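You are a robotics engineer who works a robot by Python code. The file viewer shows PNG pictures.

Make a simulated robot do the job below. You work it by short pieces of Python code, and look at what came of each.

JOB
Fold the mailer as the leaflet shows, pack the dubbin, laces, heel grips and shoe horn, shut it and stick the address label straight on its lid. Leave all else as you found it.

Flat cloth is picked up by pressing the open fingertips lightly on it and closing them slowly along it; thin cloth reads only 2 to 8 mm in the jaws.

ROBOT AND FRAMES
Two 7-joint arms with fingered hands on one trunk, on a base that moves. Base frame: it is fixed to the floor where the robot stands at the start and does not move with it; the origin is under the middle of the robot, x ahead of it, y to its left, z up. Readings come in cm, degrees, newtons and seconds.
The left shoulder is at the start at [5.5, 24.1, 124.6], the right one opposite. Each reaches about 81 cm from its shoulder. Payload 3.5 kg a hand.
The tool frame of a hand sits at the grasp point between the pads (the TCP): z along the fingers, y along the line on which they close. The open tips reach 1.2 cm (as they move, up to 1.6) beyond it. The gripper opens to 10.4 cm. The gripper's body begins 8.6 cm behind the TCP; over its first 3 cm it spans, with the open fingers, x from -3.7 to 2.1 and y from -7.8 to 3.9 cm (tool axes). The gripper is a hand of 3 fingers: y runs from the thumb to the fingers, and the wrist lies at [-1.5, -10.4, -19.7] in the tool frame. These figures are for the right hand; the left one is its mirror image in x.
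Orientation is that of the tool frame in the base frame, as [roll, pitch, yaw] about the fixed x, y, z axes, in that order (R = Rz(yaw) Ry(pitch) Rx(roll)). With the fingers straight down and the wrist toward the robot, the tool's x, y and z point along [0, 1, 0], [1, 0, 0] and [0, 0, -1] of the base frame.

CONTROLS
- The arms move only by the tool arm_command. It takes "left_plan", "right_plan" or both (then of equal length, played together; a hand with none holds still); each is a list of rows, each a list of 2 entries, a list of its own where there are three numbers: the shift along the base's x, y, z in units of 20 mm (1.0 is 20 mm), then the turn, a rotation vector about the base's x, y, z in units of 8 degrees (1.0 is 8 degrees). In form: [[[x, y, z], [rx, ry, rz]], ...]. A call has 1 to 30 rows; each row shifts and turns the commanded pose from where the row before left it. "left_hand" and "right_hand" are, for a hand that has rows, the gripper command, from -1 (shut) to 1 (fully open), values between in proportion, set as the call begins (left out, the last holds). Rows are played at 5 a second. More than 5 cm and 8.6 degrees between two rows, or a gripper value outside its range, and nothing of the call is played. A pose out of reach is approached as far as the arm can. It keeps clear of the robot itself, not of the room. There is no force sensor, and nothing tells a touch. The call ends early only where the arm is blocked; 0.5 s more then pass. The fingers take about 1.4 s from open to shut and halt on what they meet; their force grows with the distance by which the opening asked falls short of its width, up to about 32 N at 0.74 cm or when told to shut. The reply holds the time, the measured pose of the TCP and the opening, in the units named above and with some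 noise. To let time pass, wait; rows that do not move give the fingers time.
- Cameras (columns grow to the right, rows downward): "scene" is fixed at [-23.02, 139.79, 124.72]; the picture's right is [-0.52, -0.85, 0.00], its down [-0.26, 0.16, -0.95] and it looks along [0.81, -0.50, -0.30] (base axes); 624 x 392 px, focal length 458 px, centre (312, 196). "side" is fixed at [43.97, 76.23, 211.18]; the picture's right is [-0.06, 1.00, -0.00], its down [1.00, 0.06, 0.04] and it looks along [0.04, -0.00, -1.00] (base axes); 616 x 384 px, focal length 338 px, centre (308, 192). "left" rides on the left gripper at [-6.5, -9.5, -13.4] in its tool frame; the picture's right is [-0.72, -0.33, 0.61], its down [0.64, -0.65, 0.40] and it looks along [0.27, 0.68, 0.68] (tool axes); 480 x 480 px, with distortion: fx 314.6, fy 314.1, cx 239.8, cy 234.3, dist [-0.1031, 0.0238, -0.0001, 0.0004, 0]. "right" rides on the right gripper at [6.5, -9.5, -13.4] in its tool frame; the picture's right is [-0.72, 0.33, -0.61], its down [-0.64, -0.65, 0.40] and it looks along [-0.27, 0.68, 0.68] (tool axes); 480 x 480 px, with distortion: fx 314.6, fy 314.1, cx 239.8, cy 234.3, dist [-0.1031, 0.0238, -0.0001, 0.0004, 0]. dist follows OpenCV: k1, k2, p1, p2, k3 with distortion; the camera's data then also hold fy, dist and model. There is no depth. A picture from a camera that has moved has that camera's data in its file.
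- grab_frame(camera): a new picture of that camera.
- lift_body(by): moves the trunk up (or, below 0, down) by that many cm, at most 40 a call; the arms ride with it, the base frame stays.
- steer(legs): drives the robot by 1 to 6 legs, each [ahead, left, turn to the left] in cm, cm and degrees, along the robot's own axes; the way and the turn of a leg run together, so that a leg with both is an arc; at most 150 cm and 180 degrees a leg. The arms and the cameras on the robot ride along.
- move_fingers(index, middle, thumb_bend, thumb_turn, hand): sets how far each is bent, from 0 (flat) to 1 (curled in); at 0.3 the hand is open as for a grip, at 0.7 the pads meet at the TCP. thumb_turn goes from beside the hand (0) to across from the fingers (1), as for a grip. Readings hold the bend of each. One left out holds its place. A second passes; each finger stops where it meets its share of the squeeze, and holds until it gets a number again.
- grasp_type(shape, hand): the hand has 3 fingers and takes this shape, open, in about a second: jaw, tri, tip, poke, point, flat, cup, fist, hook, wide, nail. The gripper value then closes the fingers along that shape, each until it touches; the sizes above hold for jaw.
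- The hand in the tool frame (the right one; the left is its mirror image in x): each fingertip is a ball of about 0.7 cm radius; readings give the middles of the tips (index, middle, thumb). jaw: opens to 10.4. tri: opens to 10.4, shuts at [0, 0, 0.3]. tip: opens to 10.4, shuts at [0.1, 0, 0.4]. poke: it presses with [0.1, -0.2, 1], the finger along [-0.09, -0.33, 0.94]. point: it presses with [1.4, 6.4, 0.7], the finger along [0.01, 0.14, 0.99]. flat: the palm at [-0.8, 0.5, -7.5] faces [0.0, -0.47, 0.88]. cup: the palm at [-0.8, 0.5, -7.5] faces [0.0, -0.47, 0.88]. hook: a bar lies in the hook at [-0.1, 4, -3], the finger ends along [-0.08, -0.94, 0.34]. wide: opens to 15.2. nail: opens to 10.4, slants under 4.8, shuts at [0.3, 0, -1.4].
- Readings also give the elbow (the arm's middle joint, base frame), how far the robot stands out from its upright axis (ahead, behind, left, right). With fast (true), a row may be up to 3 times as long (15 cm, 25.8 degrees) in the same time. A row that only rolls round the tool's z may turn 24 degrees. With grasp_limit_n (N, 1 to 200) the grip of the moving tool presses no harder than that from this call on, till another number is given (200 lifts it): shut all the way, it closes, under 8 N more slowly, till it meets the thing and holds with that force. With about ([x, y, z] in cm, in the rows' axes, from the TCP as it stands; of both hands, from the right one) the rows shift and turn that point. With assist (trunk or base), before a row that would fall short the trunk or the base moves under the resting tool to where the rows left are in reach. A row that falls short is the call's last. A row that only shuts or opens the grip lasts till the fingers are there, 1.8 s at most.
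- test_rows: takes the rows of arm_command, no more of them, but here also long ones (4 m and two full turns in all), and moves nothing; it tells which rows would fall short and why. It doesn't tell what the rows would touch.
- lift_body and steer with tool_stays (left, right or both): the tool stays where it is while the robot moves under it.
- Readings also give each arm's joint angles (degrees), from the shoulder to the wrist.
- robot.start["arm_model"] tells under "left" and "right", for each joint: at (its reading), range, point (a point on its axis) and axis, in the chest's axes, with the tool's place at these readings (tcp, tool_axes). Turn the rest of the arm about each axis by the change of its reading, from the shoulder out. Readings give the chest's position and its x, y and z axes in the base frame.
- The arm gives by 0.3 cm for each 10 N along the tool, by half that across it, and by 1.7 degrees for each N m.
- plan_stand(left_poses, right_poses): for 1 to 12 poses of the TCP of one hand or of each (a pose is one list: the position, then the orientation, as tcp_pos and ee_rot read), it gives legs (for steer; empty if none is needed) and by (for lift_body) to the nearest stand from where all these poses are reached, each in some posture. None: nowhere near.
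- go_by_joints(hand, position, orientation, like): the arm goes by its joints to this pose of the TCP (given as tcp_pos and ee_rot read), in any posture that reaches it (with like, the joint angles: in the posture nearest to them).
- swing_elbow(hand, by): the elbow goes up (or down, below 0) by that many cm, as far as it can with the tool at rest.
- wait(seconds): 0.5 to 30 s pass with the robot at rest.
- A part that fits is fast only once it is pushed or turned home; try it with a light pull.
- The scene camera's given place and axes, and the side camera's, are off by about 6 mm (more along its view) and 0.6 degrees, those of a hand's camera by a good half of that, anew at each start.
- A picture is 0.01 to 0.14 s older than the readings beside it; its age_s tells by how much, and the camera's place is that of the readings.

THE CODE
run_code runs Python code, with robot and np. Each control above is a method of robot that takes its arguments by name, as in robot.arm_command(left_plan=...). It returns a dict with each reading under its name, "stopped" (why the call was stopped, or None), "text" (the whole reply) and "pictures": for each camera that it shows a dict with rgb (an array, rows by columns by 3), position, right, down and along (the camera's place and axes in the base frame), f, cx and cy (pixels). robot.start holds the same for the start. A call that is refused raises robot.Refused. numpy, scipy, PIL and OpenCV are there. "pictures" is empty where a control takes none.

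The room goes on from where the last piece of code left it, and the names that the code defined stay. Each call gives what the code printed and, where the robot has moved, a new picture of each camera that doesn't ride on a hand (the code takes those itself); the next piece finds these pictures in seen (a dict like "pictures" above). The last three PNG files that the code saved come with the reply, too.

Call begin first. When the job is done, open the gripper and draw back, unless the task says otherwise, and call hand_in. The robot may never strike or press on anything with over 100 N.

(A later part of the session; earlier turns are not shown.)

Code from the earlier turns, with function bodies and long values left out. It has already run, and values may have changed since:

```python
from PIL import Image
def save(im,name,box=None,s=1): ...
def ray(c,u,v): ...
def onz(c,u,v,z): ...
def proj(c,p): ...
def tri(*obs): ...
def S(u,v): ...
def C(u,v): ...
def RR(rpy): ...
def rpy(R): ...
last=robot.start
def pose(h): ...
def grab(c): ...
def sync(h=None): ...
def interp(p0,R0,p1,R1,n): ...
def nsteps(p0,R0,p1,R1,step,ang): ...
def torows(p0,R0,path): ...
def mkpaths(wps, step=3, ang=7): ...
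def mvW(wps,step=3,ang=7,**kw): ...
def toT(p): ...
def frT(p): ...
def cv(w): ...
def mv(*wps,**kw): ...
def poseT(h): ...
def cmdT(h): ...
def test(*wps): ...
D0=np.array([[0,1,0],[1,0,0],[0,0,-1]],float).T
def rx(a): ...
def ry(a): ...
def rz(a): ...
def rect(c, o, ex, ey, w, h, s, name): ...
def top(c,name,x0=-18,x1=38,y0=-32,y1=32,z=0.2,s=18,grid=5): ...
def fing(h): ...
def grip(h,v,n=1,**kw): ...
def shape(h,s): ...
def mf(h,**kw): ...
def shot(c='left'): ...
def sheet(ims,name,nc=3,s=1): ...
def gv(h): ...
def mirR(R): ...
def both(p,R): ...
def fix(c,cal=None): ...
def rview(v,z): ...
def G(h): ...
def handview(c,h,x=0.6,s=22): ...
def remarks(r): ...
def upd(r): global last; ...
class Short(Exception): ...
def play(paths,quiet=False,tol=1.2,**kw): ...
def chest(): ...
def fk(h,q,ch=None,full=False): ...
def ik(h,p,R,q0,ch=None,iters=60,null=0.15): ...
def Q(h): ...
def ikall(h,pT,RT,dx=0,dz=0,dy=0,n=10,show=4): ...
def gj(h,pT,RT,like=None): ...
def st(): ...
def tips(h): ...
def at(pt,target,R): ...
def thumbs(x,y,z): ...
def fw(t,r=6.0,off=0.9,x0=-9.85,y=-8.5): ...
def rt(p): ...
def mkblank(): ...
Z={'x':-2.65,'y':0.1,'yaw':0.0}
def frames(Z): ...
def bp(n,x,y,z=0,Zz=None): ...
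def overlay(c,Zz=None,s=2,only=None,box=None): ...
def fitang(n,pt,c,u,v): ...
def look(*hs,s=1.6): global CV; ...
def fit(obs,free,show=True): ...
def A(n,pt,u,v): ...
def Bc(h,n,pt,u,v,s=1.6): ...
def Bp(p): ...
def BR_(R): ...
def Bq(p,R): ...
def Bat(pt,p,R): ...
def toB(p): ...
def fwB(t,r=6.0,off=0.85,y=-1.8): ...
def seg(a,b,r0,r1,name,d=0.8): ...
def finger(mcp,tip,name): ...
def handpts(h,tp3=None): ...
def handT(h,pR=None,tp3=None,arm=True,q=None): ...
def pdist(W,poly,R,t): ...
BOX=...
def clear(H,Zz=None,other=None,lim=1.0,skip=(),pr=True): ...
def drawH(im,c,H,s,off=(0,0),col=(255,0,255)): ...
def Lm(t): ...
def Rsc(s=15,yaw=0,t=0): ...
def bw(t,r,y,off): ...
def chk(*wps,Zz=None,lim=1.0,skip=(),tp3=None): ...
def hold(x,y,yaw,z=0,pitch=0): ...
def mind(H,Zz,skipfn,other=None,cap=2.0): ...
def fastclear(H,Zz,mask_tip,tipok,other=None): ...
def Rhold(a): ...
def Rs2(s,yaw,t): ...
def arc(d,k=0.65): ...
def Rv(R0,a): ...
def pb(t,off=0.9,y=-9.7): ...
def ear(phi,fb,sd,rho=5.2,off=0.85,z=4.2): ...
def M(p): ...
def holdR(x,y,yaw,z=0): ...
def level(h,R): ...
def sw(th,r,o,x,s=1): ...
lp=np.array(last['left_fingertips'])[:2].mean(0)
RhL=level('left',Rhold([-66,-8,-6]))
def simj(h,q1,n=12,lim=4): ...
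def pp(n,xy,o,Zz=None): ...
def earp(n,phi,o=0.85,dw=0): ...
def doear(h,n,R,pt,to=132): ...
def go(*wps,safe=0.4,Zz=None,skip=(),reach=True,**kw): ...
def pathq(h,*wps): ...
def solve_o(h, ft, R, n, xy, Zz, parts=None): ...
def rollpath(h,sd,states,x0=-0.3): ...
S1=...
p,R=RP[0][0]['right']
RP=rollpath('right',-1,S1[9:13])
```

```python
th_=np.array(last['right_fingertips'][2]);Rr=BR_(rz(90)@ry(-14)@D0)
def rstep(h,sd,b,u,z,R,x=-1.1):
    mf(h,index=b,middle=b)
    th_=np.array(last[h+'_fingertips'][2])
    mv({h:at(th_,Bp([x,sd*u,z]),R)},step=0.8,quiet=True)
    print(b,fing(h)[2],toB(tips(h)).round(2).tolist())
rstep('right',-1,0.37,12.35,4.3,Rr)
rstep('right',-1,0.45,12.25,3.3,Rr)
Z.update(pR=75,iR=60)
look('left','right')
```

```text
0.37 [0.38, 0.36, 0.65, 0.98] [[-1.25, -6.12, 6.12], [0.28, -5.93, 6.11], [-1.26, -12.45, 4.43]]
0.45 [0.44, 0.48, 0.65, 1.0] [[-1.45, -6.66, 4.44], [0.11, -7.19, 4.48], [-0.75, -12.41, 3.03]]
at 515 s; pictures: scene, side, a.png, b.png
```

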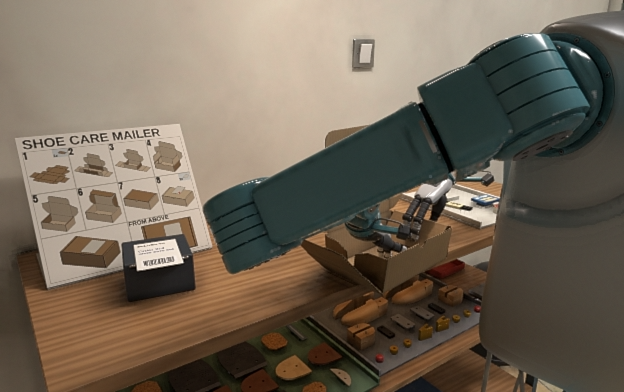

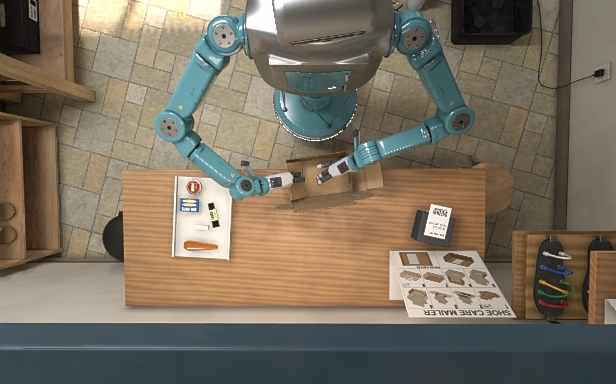

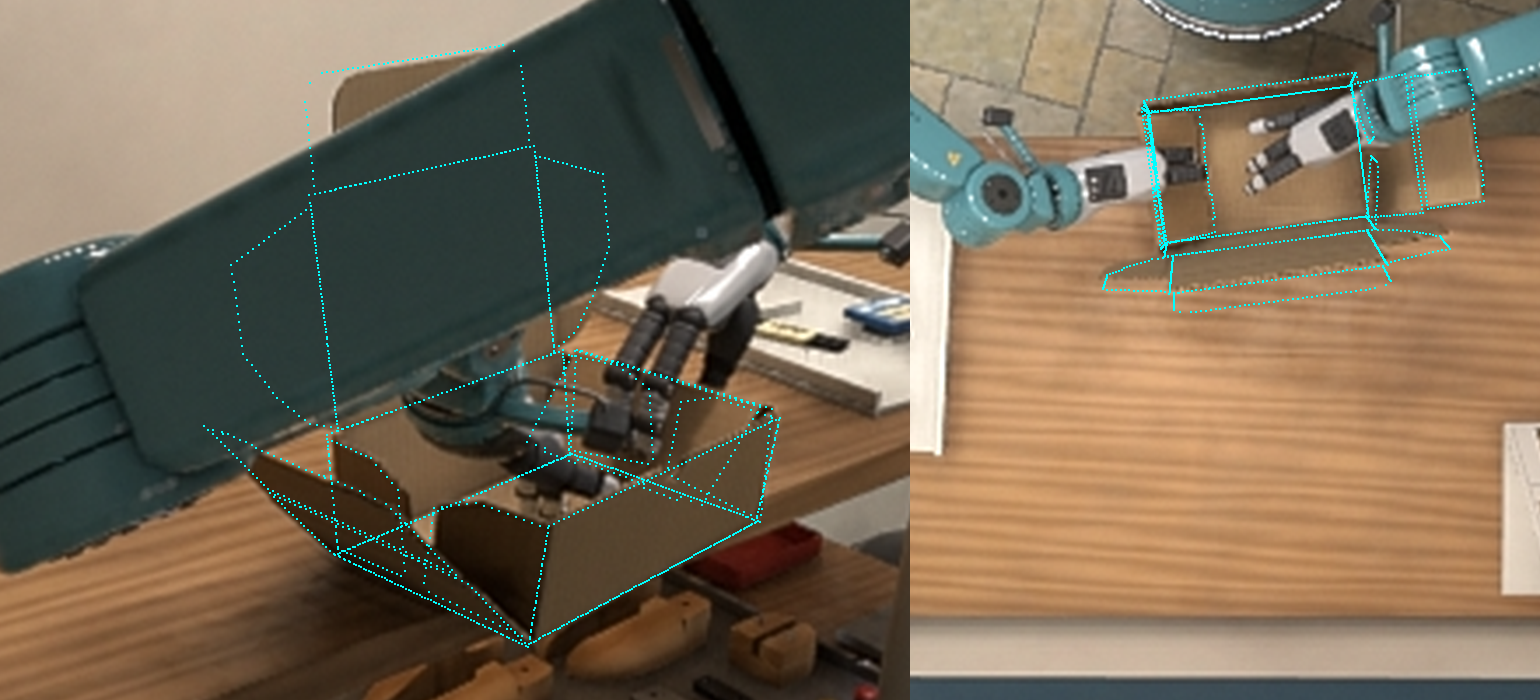

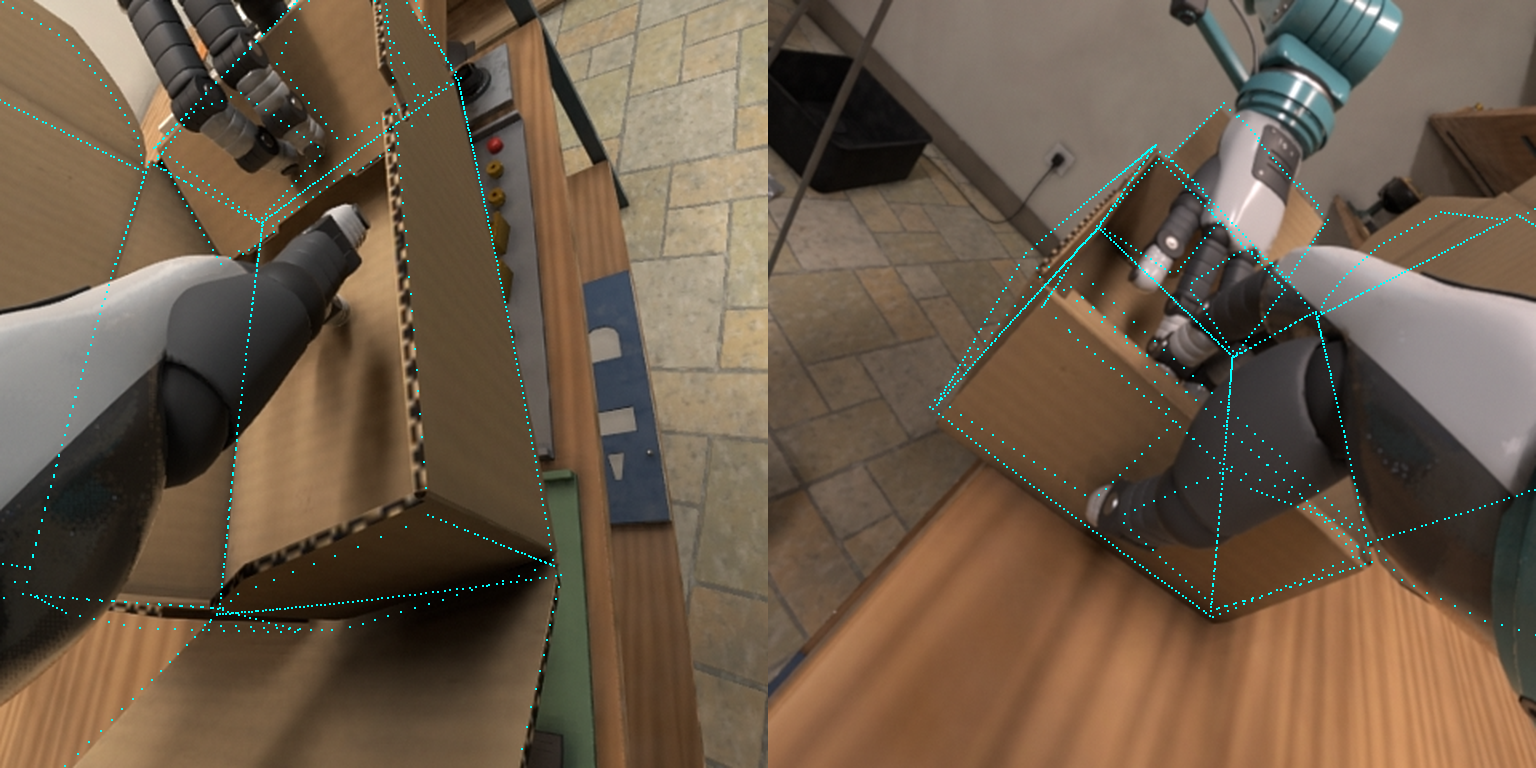

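```python
rstep('right',-1,0.53,12.3,2.7,Rr)
rstep('right',-1,0.61,12.3,2.5,Rr)
Z.update(pR=88,iR=80)
look('left','right')
```

```text
0.53 [0.53, 0.54, 0.65, 1.0] [[-1.67, -7.92, 3.82], [0.09, -8.2, 3.76], [-1.0, -12.35, 2.7]]
0.61 [0.61, 0.62, 0.64, 1.0] [[-1.59, -8.62, 3.23], [0.1, -8.84, 3.3], [-1.02, -12.16, 2.31]]
at 520 s; pictures: scene, side, a.png, b.png
```

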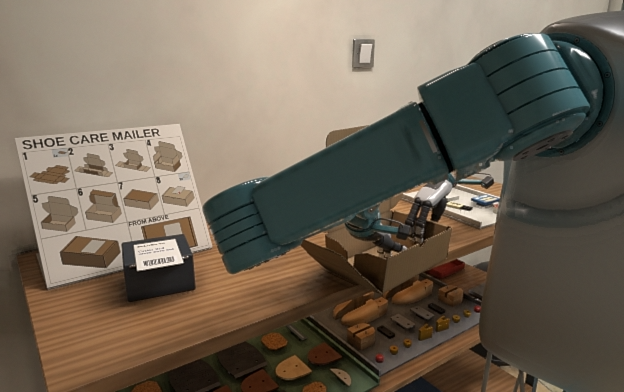

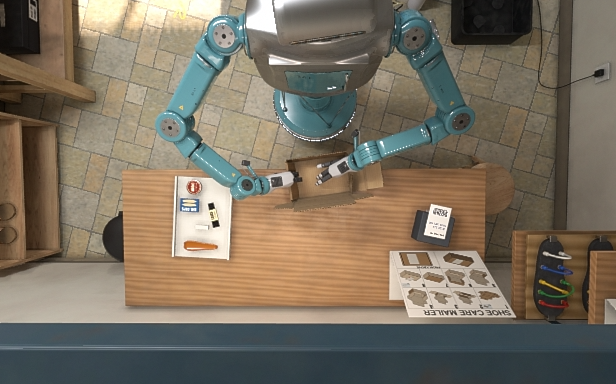

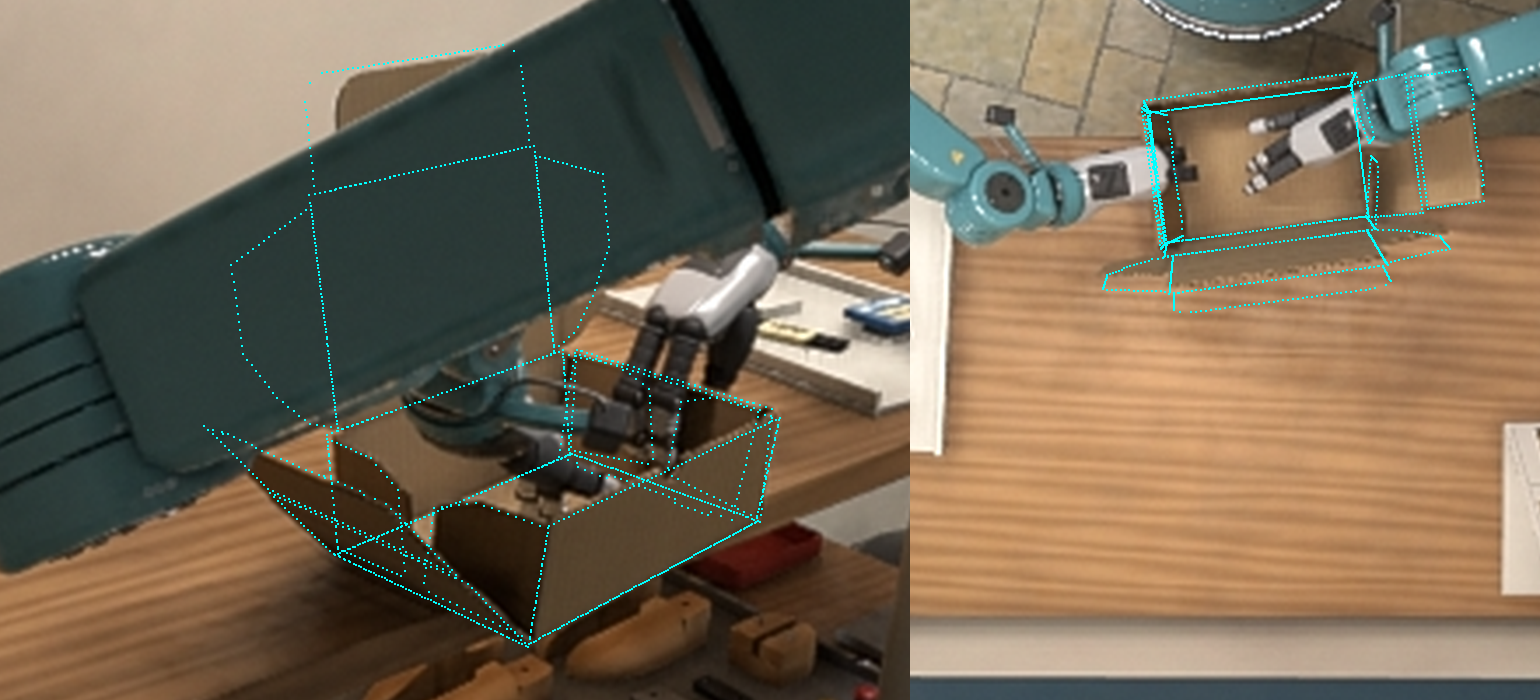

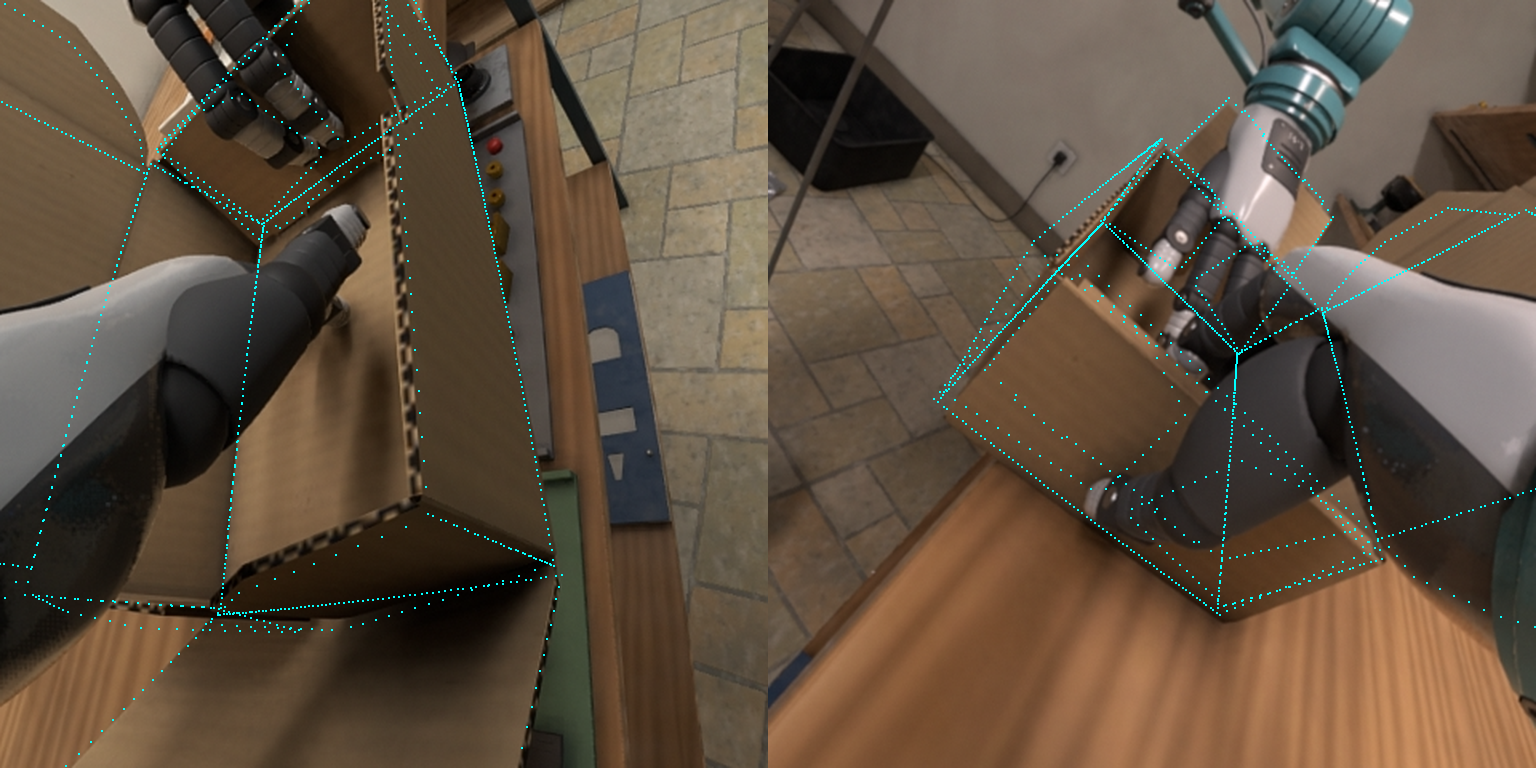

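```python
for b in (0.68,0.74,0.82):
    mf('right',index=b,middle=b);print(b,fing('right'),toB(tips('right')).round(2).tolist())
Z.update(pR=90,iR=90,F=86,B=85.5,y=Z['y']-0.2)
look('left','right')
Image.fromarray(CV['left']['rgb'][0:200,80:300]).resize((1100,1000),Image.LANCZOS).save('c.png')
```

```text
0.68 ('fingers', 1.6, [0.65, 0.65, 0.59, 1.0], [[0.58, 1.1, 0.5], [-1.13, 1.24, 0.53], [0.03, -1.88, 0.2]]) [[-1.65, -9.24, 3.23], [0.06, -9.1, 3.25], [-1.1, -12.21, 2.79]]
0.74 ('fingers', 1.45, [0.67, 0.68, 0.61, 1.0], [[0.66, 1.0, 0.46], [-1.07, 1.1, 0.4], [0.03, -1.88, 0.2]]) [[-1.75, -9.4, 3.19], [-0.02, -9.32, 3.29], [-1.11, -12.26, 2.75]]
0.82 ('fingers', 1.06, [0.71, 0.71, 0.62, 1.0], [[0.63, 0.61, 0.28], [-1.34, 0.62, 0.17], [0.07, -1.78, 0.2]]) [[-1.64, -9.9, 3.12], [0.33, -9.91, 3.24], [-1.07, -12.24, 2.63]]
at 523 s; pictures: scene, side, a.png, b.png, c.png
```

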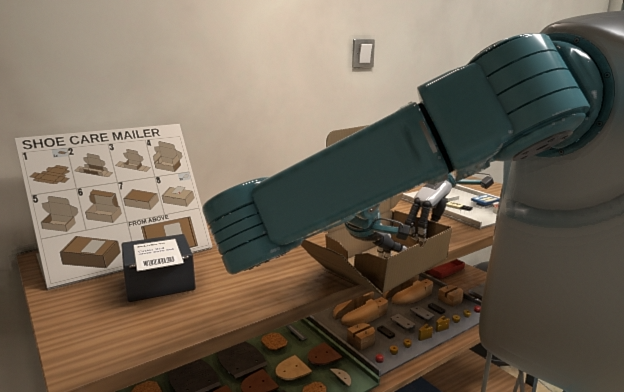

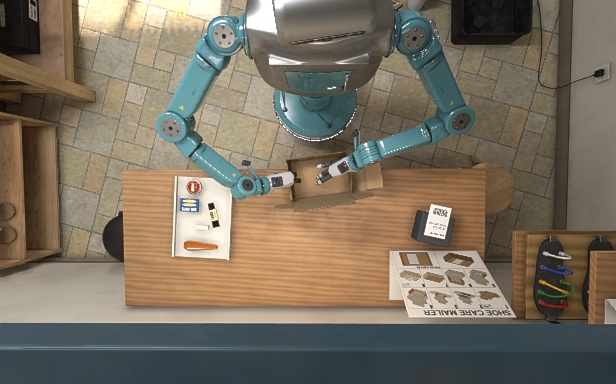

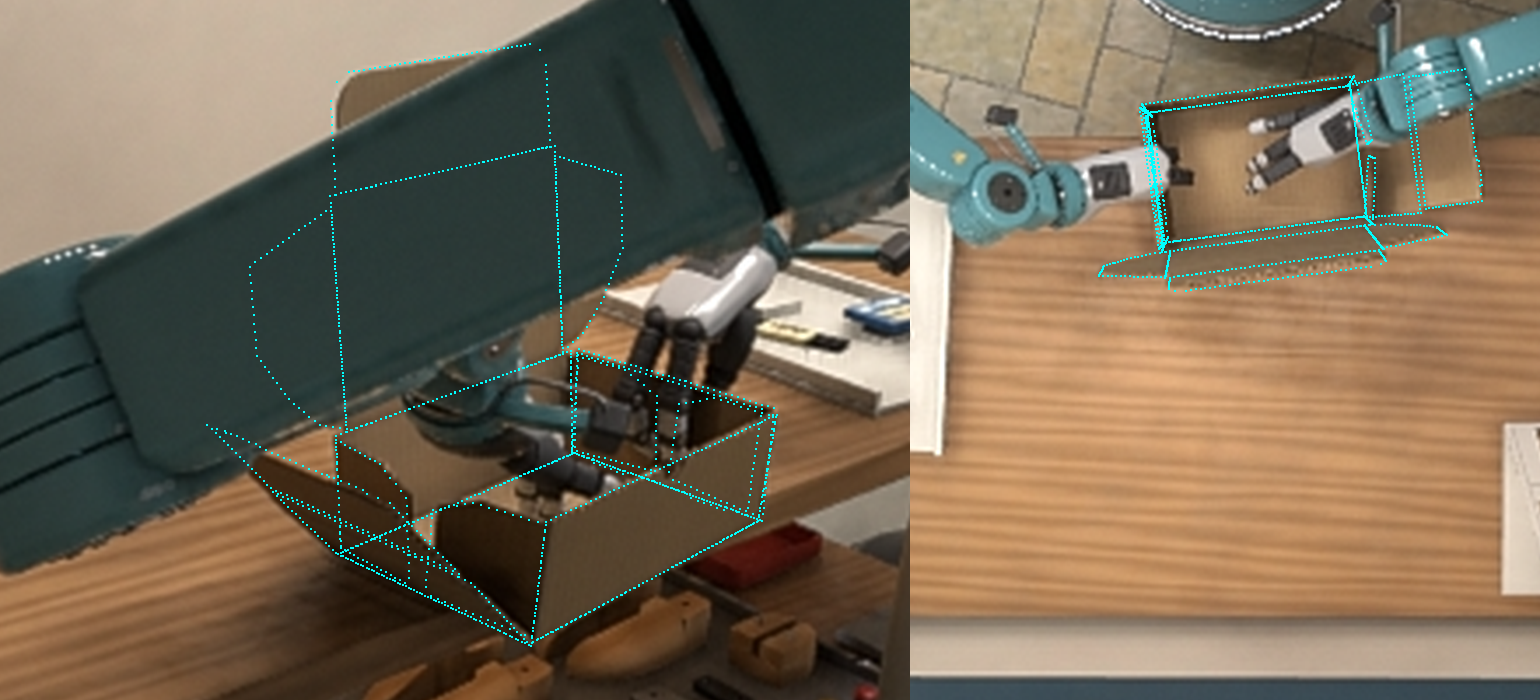

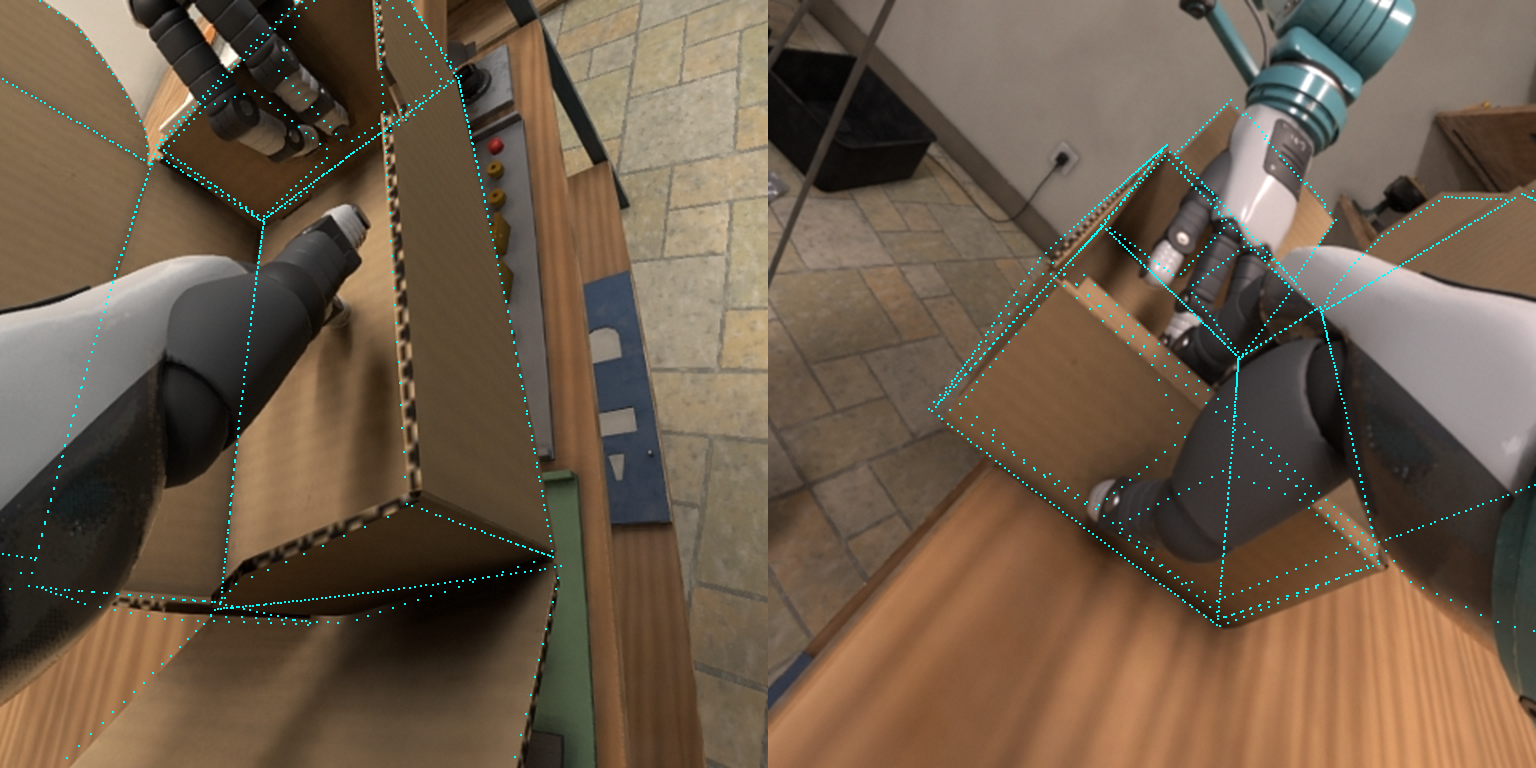

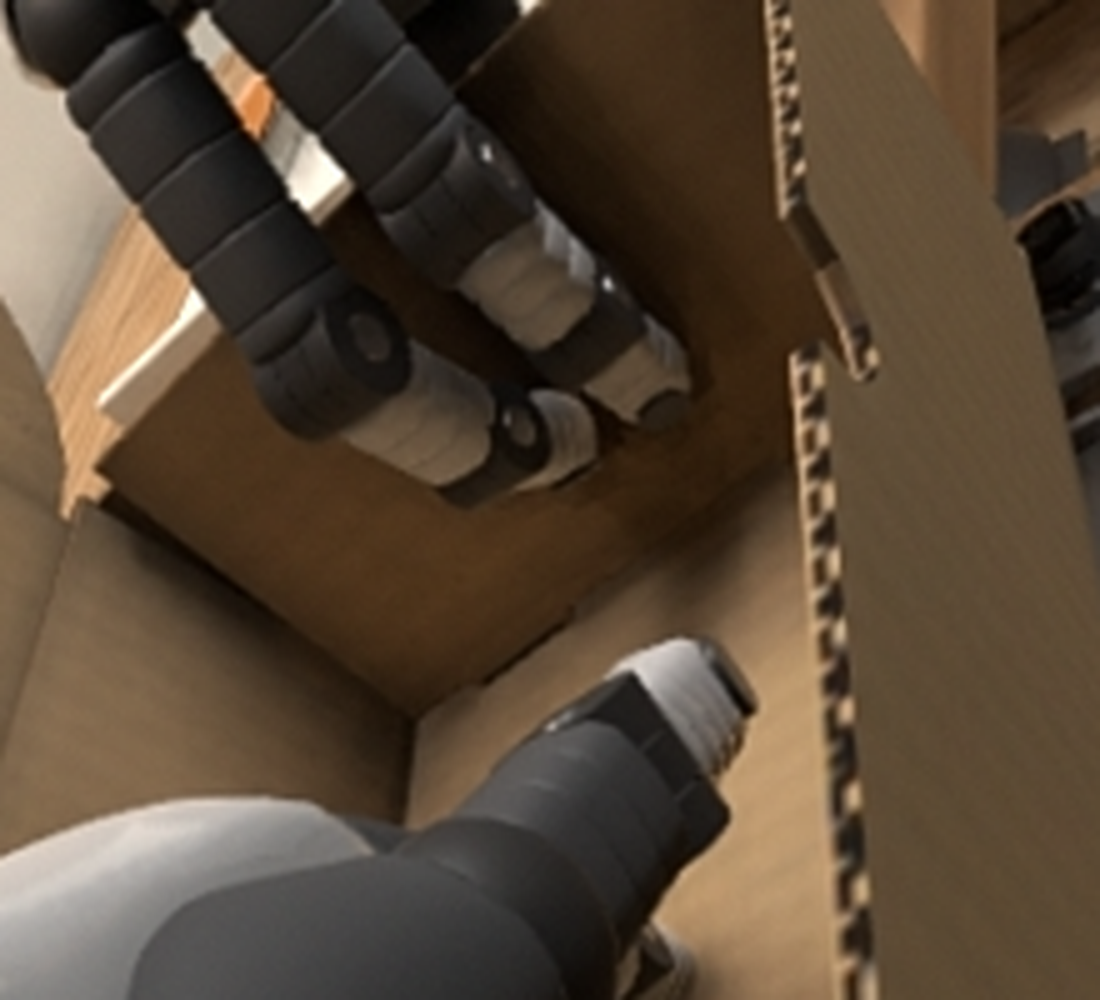

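```python
mf('right',index=0.9,middle=0.9);print(fing('right'),toB(tips('right')).round(2).tolist())
mf('right',index=0.55,middle=0.55);print(fing('right'),toB(tips('right')).round(2).tolist())
mf('right',thumb_bend=0.52);print(fing('right'),toB(tips('right')).round(2).tolist())
look('left','right')
Image.fromarray(CV['left']['rgb'][0:200,80:300]).resize((1100,1000),Image.LANCZOS).save('c.png')
```

```text
('fingers', 0.62, [0.72, 0.72, 0.62, 1.0], [[0.69, 0.28, -0.02], [-1.12, 0.32, -0.13], [0.01, -1.7, 0.27]]) [[-1.7, -10.32, 3.31], [0.11, -10.31, 3.44], [-1.01, -12.17, 2.56]]
('fingers', 3.1, [0.56, 0.56, 0.6, 1.0], [[0.51, 2.71, 0.2], [-1.32, 2.55, 0.18], [-0.07, -1.81, 0.25]]) [[-1.52, -7.94, 3.72], [0.31, -8.1, 3.71], [-0.93, -12.32, 2.58]]
('fingers', 4.39, [0.55, 0.55, 0.52, 1.0], [[0.63, 2.75, 0.32], [-1.07, 2.59, 0.47], [-0.22, -3.15, 0.29]]) [[-1.63, -7.84, 3.6], [0.07, -7.96, 3.42], [-0.78, -13.58, 2.21]]
at 527 s; pictures: scene, side, a.png, b.png, c.png
```

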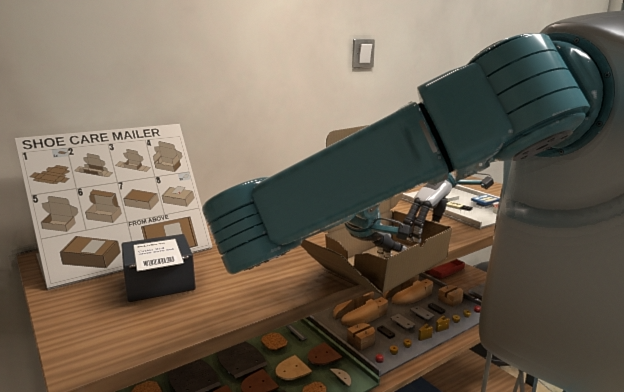

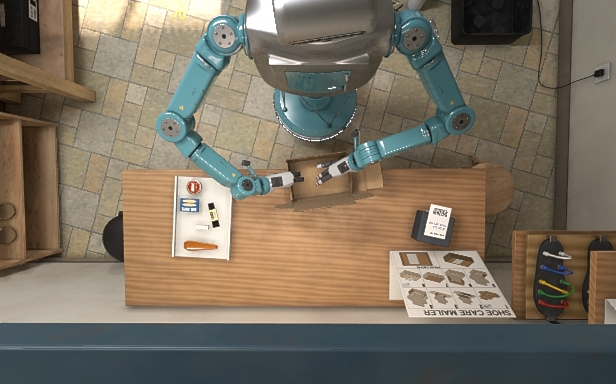

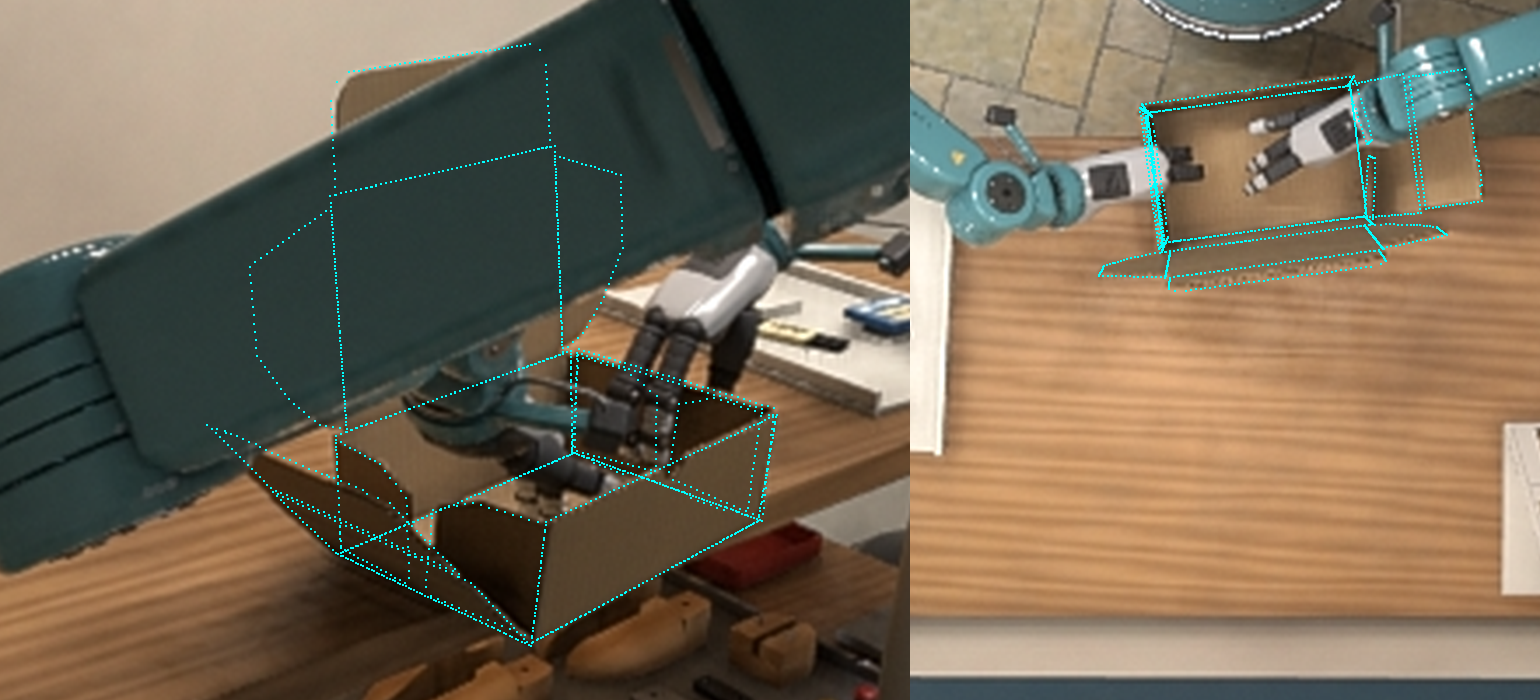

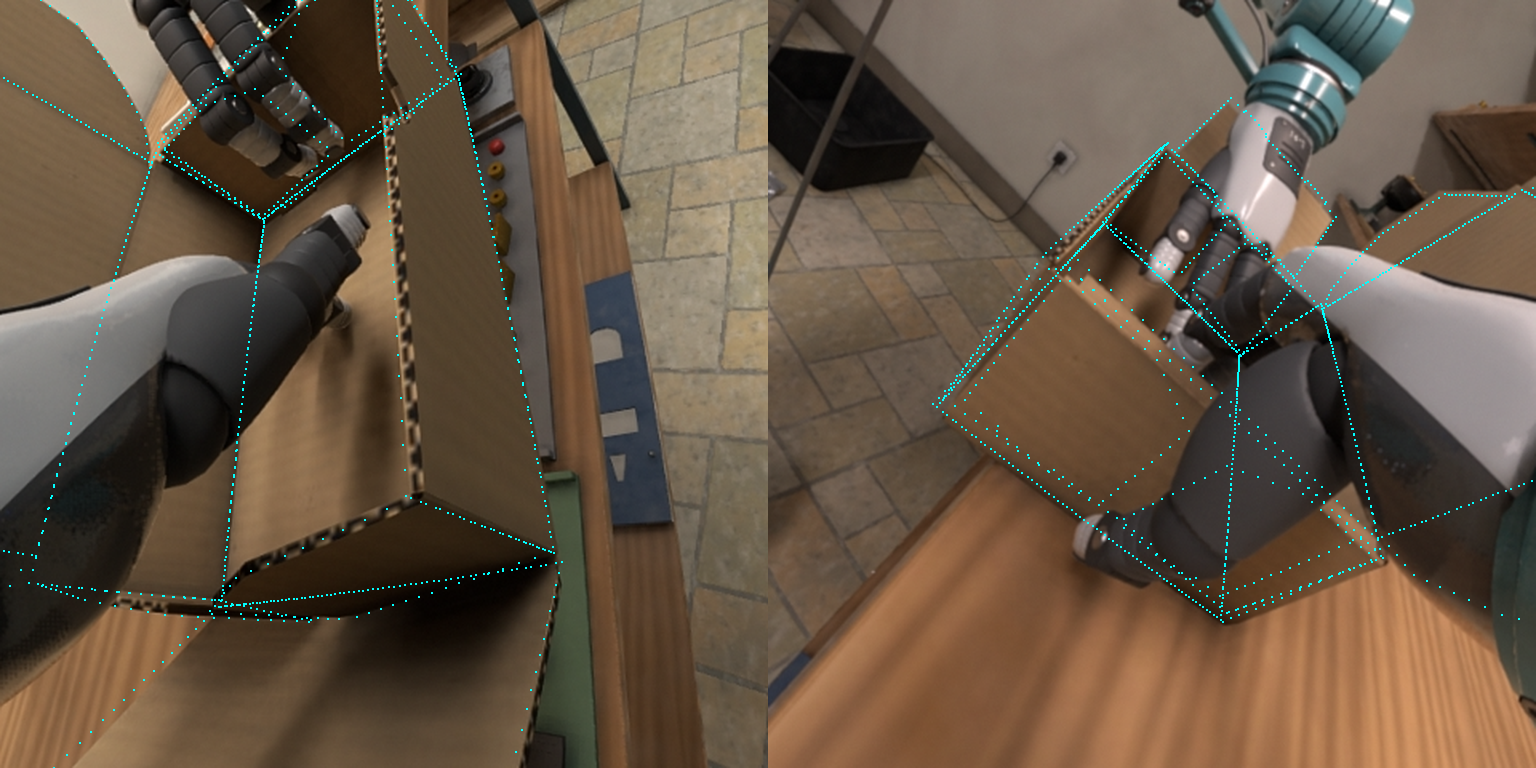

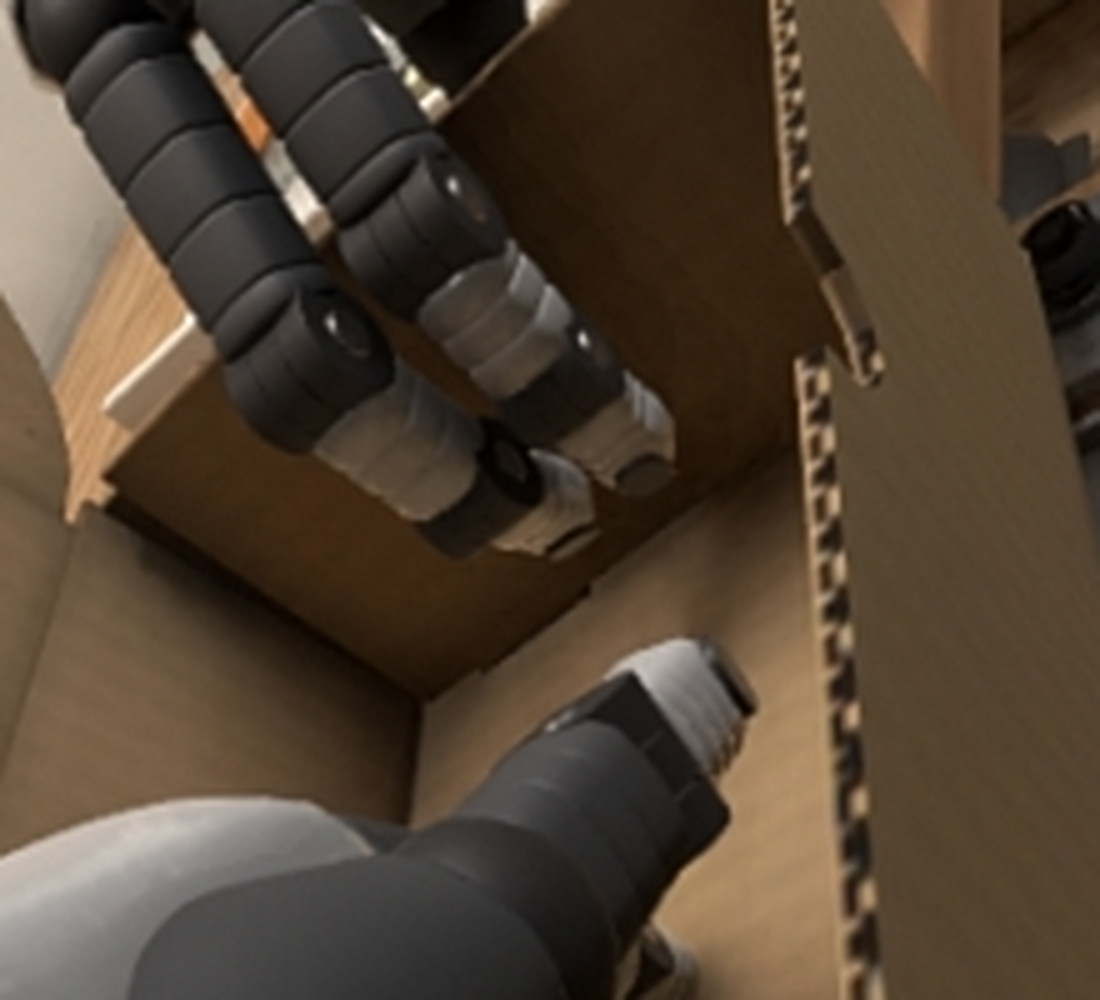

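```python
mv({'left':Bat(lp,[1.6,0,1.8],RhL)},step=1)
lm=np.array(last['left_fingertips'][1])
RhLB=rz(-Z['yaw'])@RhL   # orientation relative to the blank frame
RL2=Rhold([-58,-8,-6])
go({'left':Bat(lm,[6.1,4,1.8],RL2)},safe=0.1,skip=('floor','table'))
Rr0=rz(90)@ry(-8)@D0
mv({'right':Bq([-1.0,-10.95,3.3],Rr0)},step=1)
shape_=grip('right',-0.3,n=2); grip('right',-1,n=2,grasp_limit_n=8);print(fing('right'))
Z0=dict(Z);wps=[]
for t in np.linspace(0.1,1,10):
    Z.update(x=Z0['x']+(-4.5-Z0['x'])*t,y=Z0['y']+(2-Z0['y'])*t,yaw=Z0['yaw']*(1-t))
    wps.append({'left':Bat(lm,[6.4,4,1.8],RL2),'right':Bq([-1.0,-10.95,3.3],Rr0)})
mv(*wps,step=1.2)
look('left','right')
```

```text
left at [-14.57  10.76   1.23] err [ 0.11 -0.12 -0.1 ] ang 0.4 w 4.18 t 528.3
left at [-12.71  14.58   2.25] err [ 0.2  -0.07 -0.  ] ang 0.4 w 4.18 t 529.5
right at [-10.96  -7.74   3.18] err [ 0.1  -0.02 -0.12] ang 0.4 w 4.38 t 530.2
('jaw', 0.72, [0.69, 0.68, 0.67, 1.0], [[0.59, 0.89, 0.4], [-1.12, 0.91, 0.44], [0.0, -1.09, 0.27]])
left at [-4.24 13.13  2.33] err [-0.12 -0.34  0.08] ang 0.7 w 4.18 t 535.7
right at [-5.49 -9.01  3.33] err [ 0.01 -0.06  0.03] ang 0.2 w 0.7 t 535.7
at 536 s; pictures: scene, side, a.png, b.png
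```

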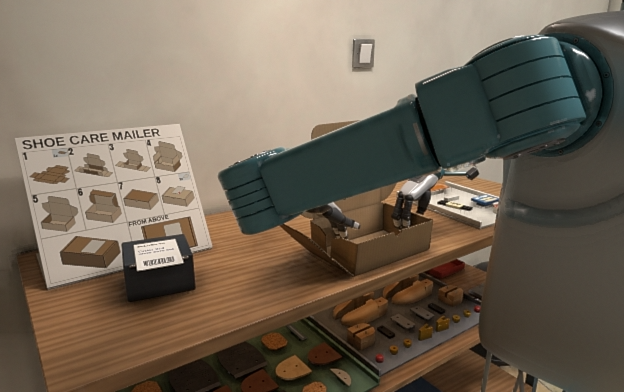

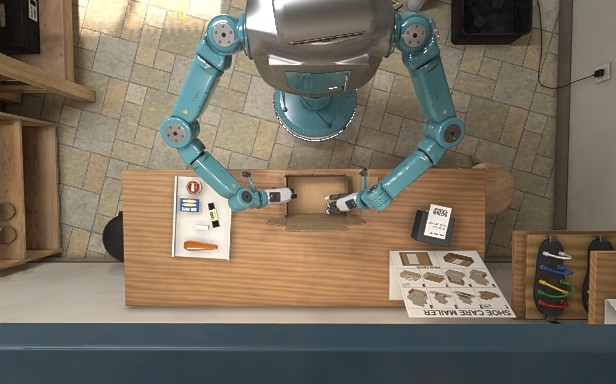

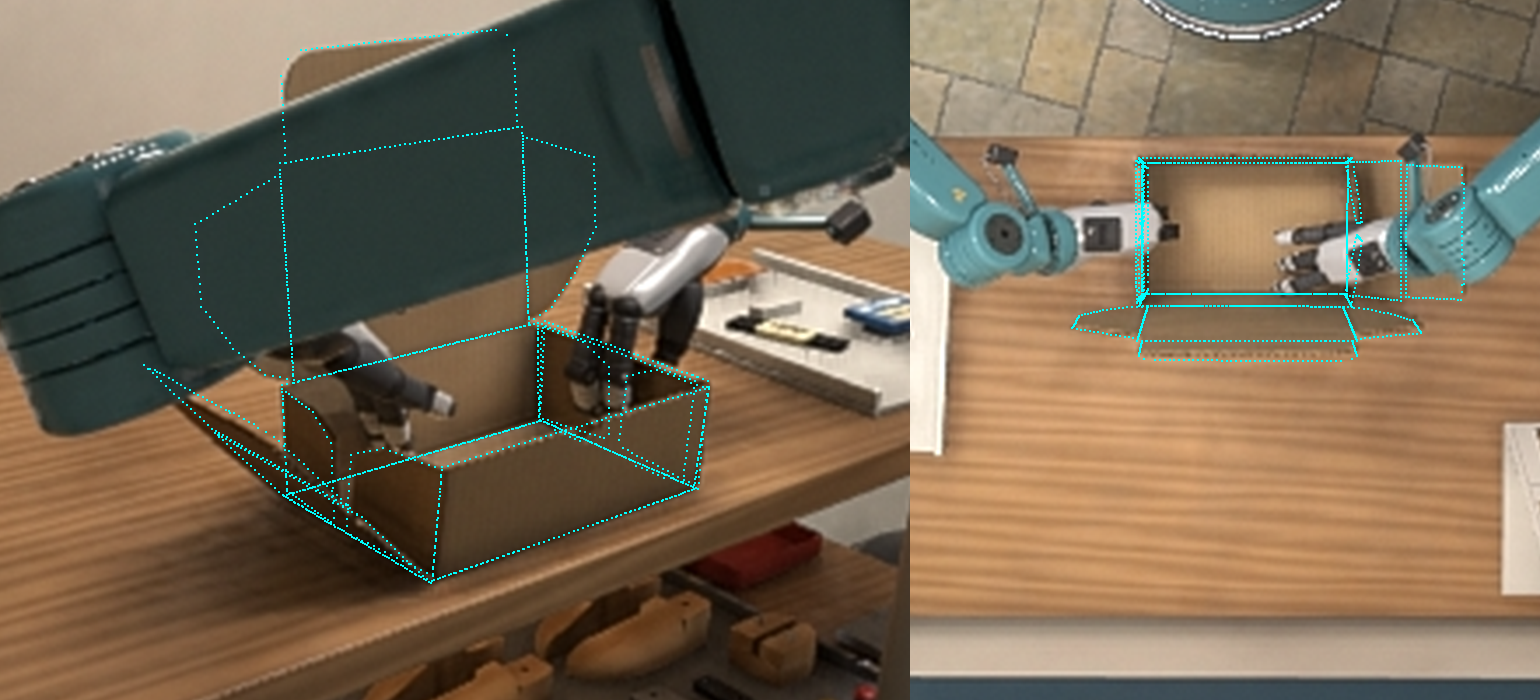

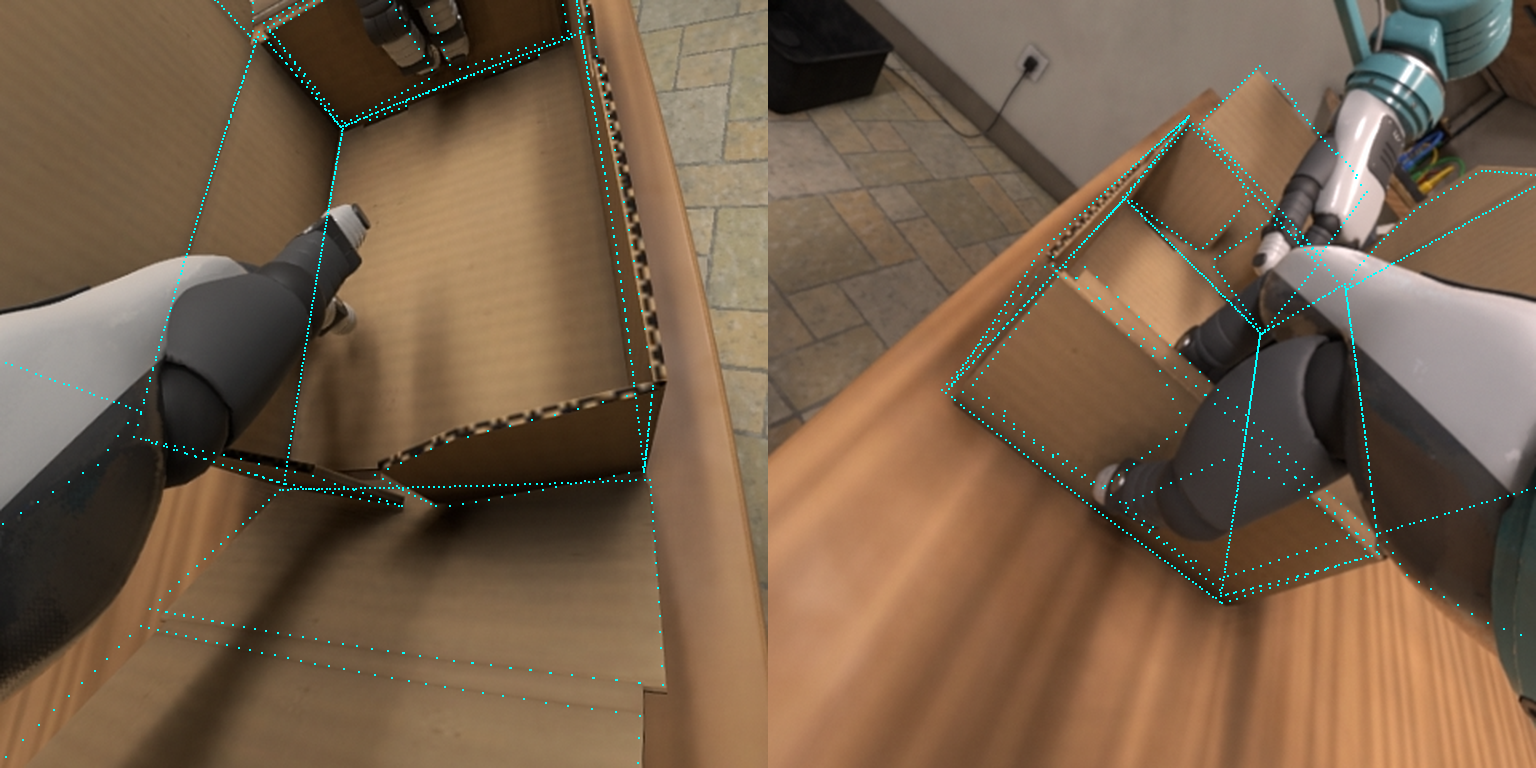

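```python
BOX['disp']=([-6,37.5,0],[13,54,9.3])
Z.update(sL=44,eBL=84)
grip('right',-0.2,n=3,grasp_limit_n=200)
go({'left':Bat(lm,[4.5,4,2.5],RL2)},skip=('B',),safe=0.0)
p,R=cmdT('right')
go({'right':(p+[0,0,7.5],R),'left':Bat(lm,[3.5,7,11],RL2)},{'right':(p+[-1,-3,9],R),'left':Bat(lm,[1,22,16],Rhold([-70,5,-3]))},safe=0.1)
shape('left','jaw');mf('left',index=0.3,middle=0.3,thumb_bend=0.64)
shape('right','flat');mf('right',index=0.14,middle=0.08)
print(fing('left'),fing('right'))
rp=np.array(last['right_fingertips'])[:2].mean(0)
RhR=level('right',mirR(Rhold([-68,-8,-6])))
go({'right':Bat(rp,[0.5,-2,11],RhR)},{'right':Bat(rp,[0.5,-0.8,2.5],RhR)})
st()
look('left','right')
```

```text
left at [-6.11 13.19  2.88] err [-0.09 -0.28 -0.07] ang 0.5 w 4.18 t 538.3
left at [-7.77 32.14 14.13] err [-0.03 -0.29 -0.11] ang 0.3 w 4.18 t 540.8
right at [ -6.44 -11.97  12.34] err [ 0.06 -0.02  0.04] ang 0.2 w 4.08 t 540.8
('fingers', 6.05, [0.31, 0.3, 0.47, 0.97], [[-0.58, 5.69, 0.37], [1.06, 5.81, 0.44], [-0.68, -1.73, 0.3]]) ('fingers', 3.98, [0.13, 0.08, 0.74, 0.06], [[0.88, 8.08, -0.93], [-1.12, 9.63, -1.08], [3.99, 5.6, -4.71]])
level by 6.2
right at [-7.32 -7.04  2.06] err [ 0.22 -0.07 -0.09] ang 0.4 w 3.98 t 546.5
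base [-0.89, 75.44, 3.6] chest [-51.13   2.56  38.9 ] [-30.3, 45.1]
left [-7.59 32.24 14.14] [ 65.5  65.6 -58.9  93.3 111.5 -66.4 -51.6] elbow [-36.03  53.04  32.15]
right [-7.32 -7.04  2.06] [  86.4   37.1 -106.    95.4  -95.    36.1  170.4] elbow [-23.81 -37.45  33.03]
at 546 s; pictures: scene, side, a.png, b.png
```

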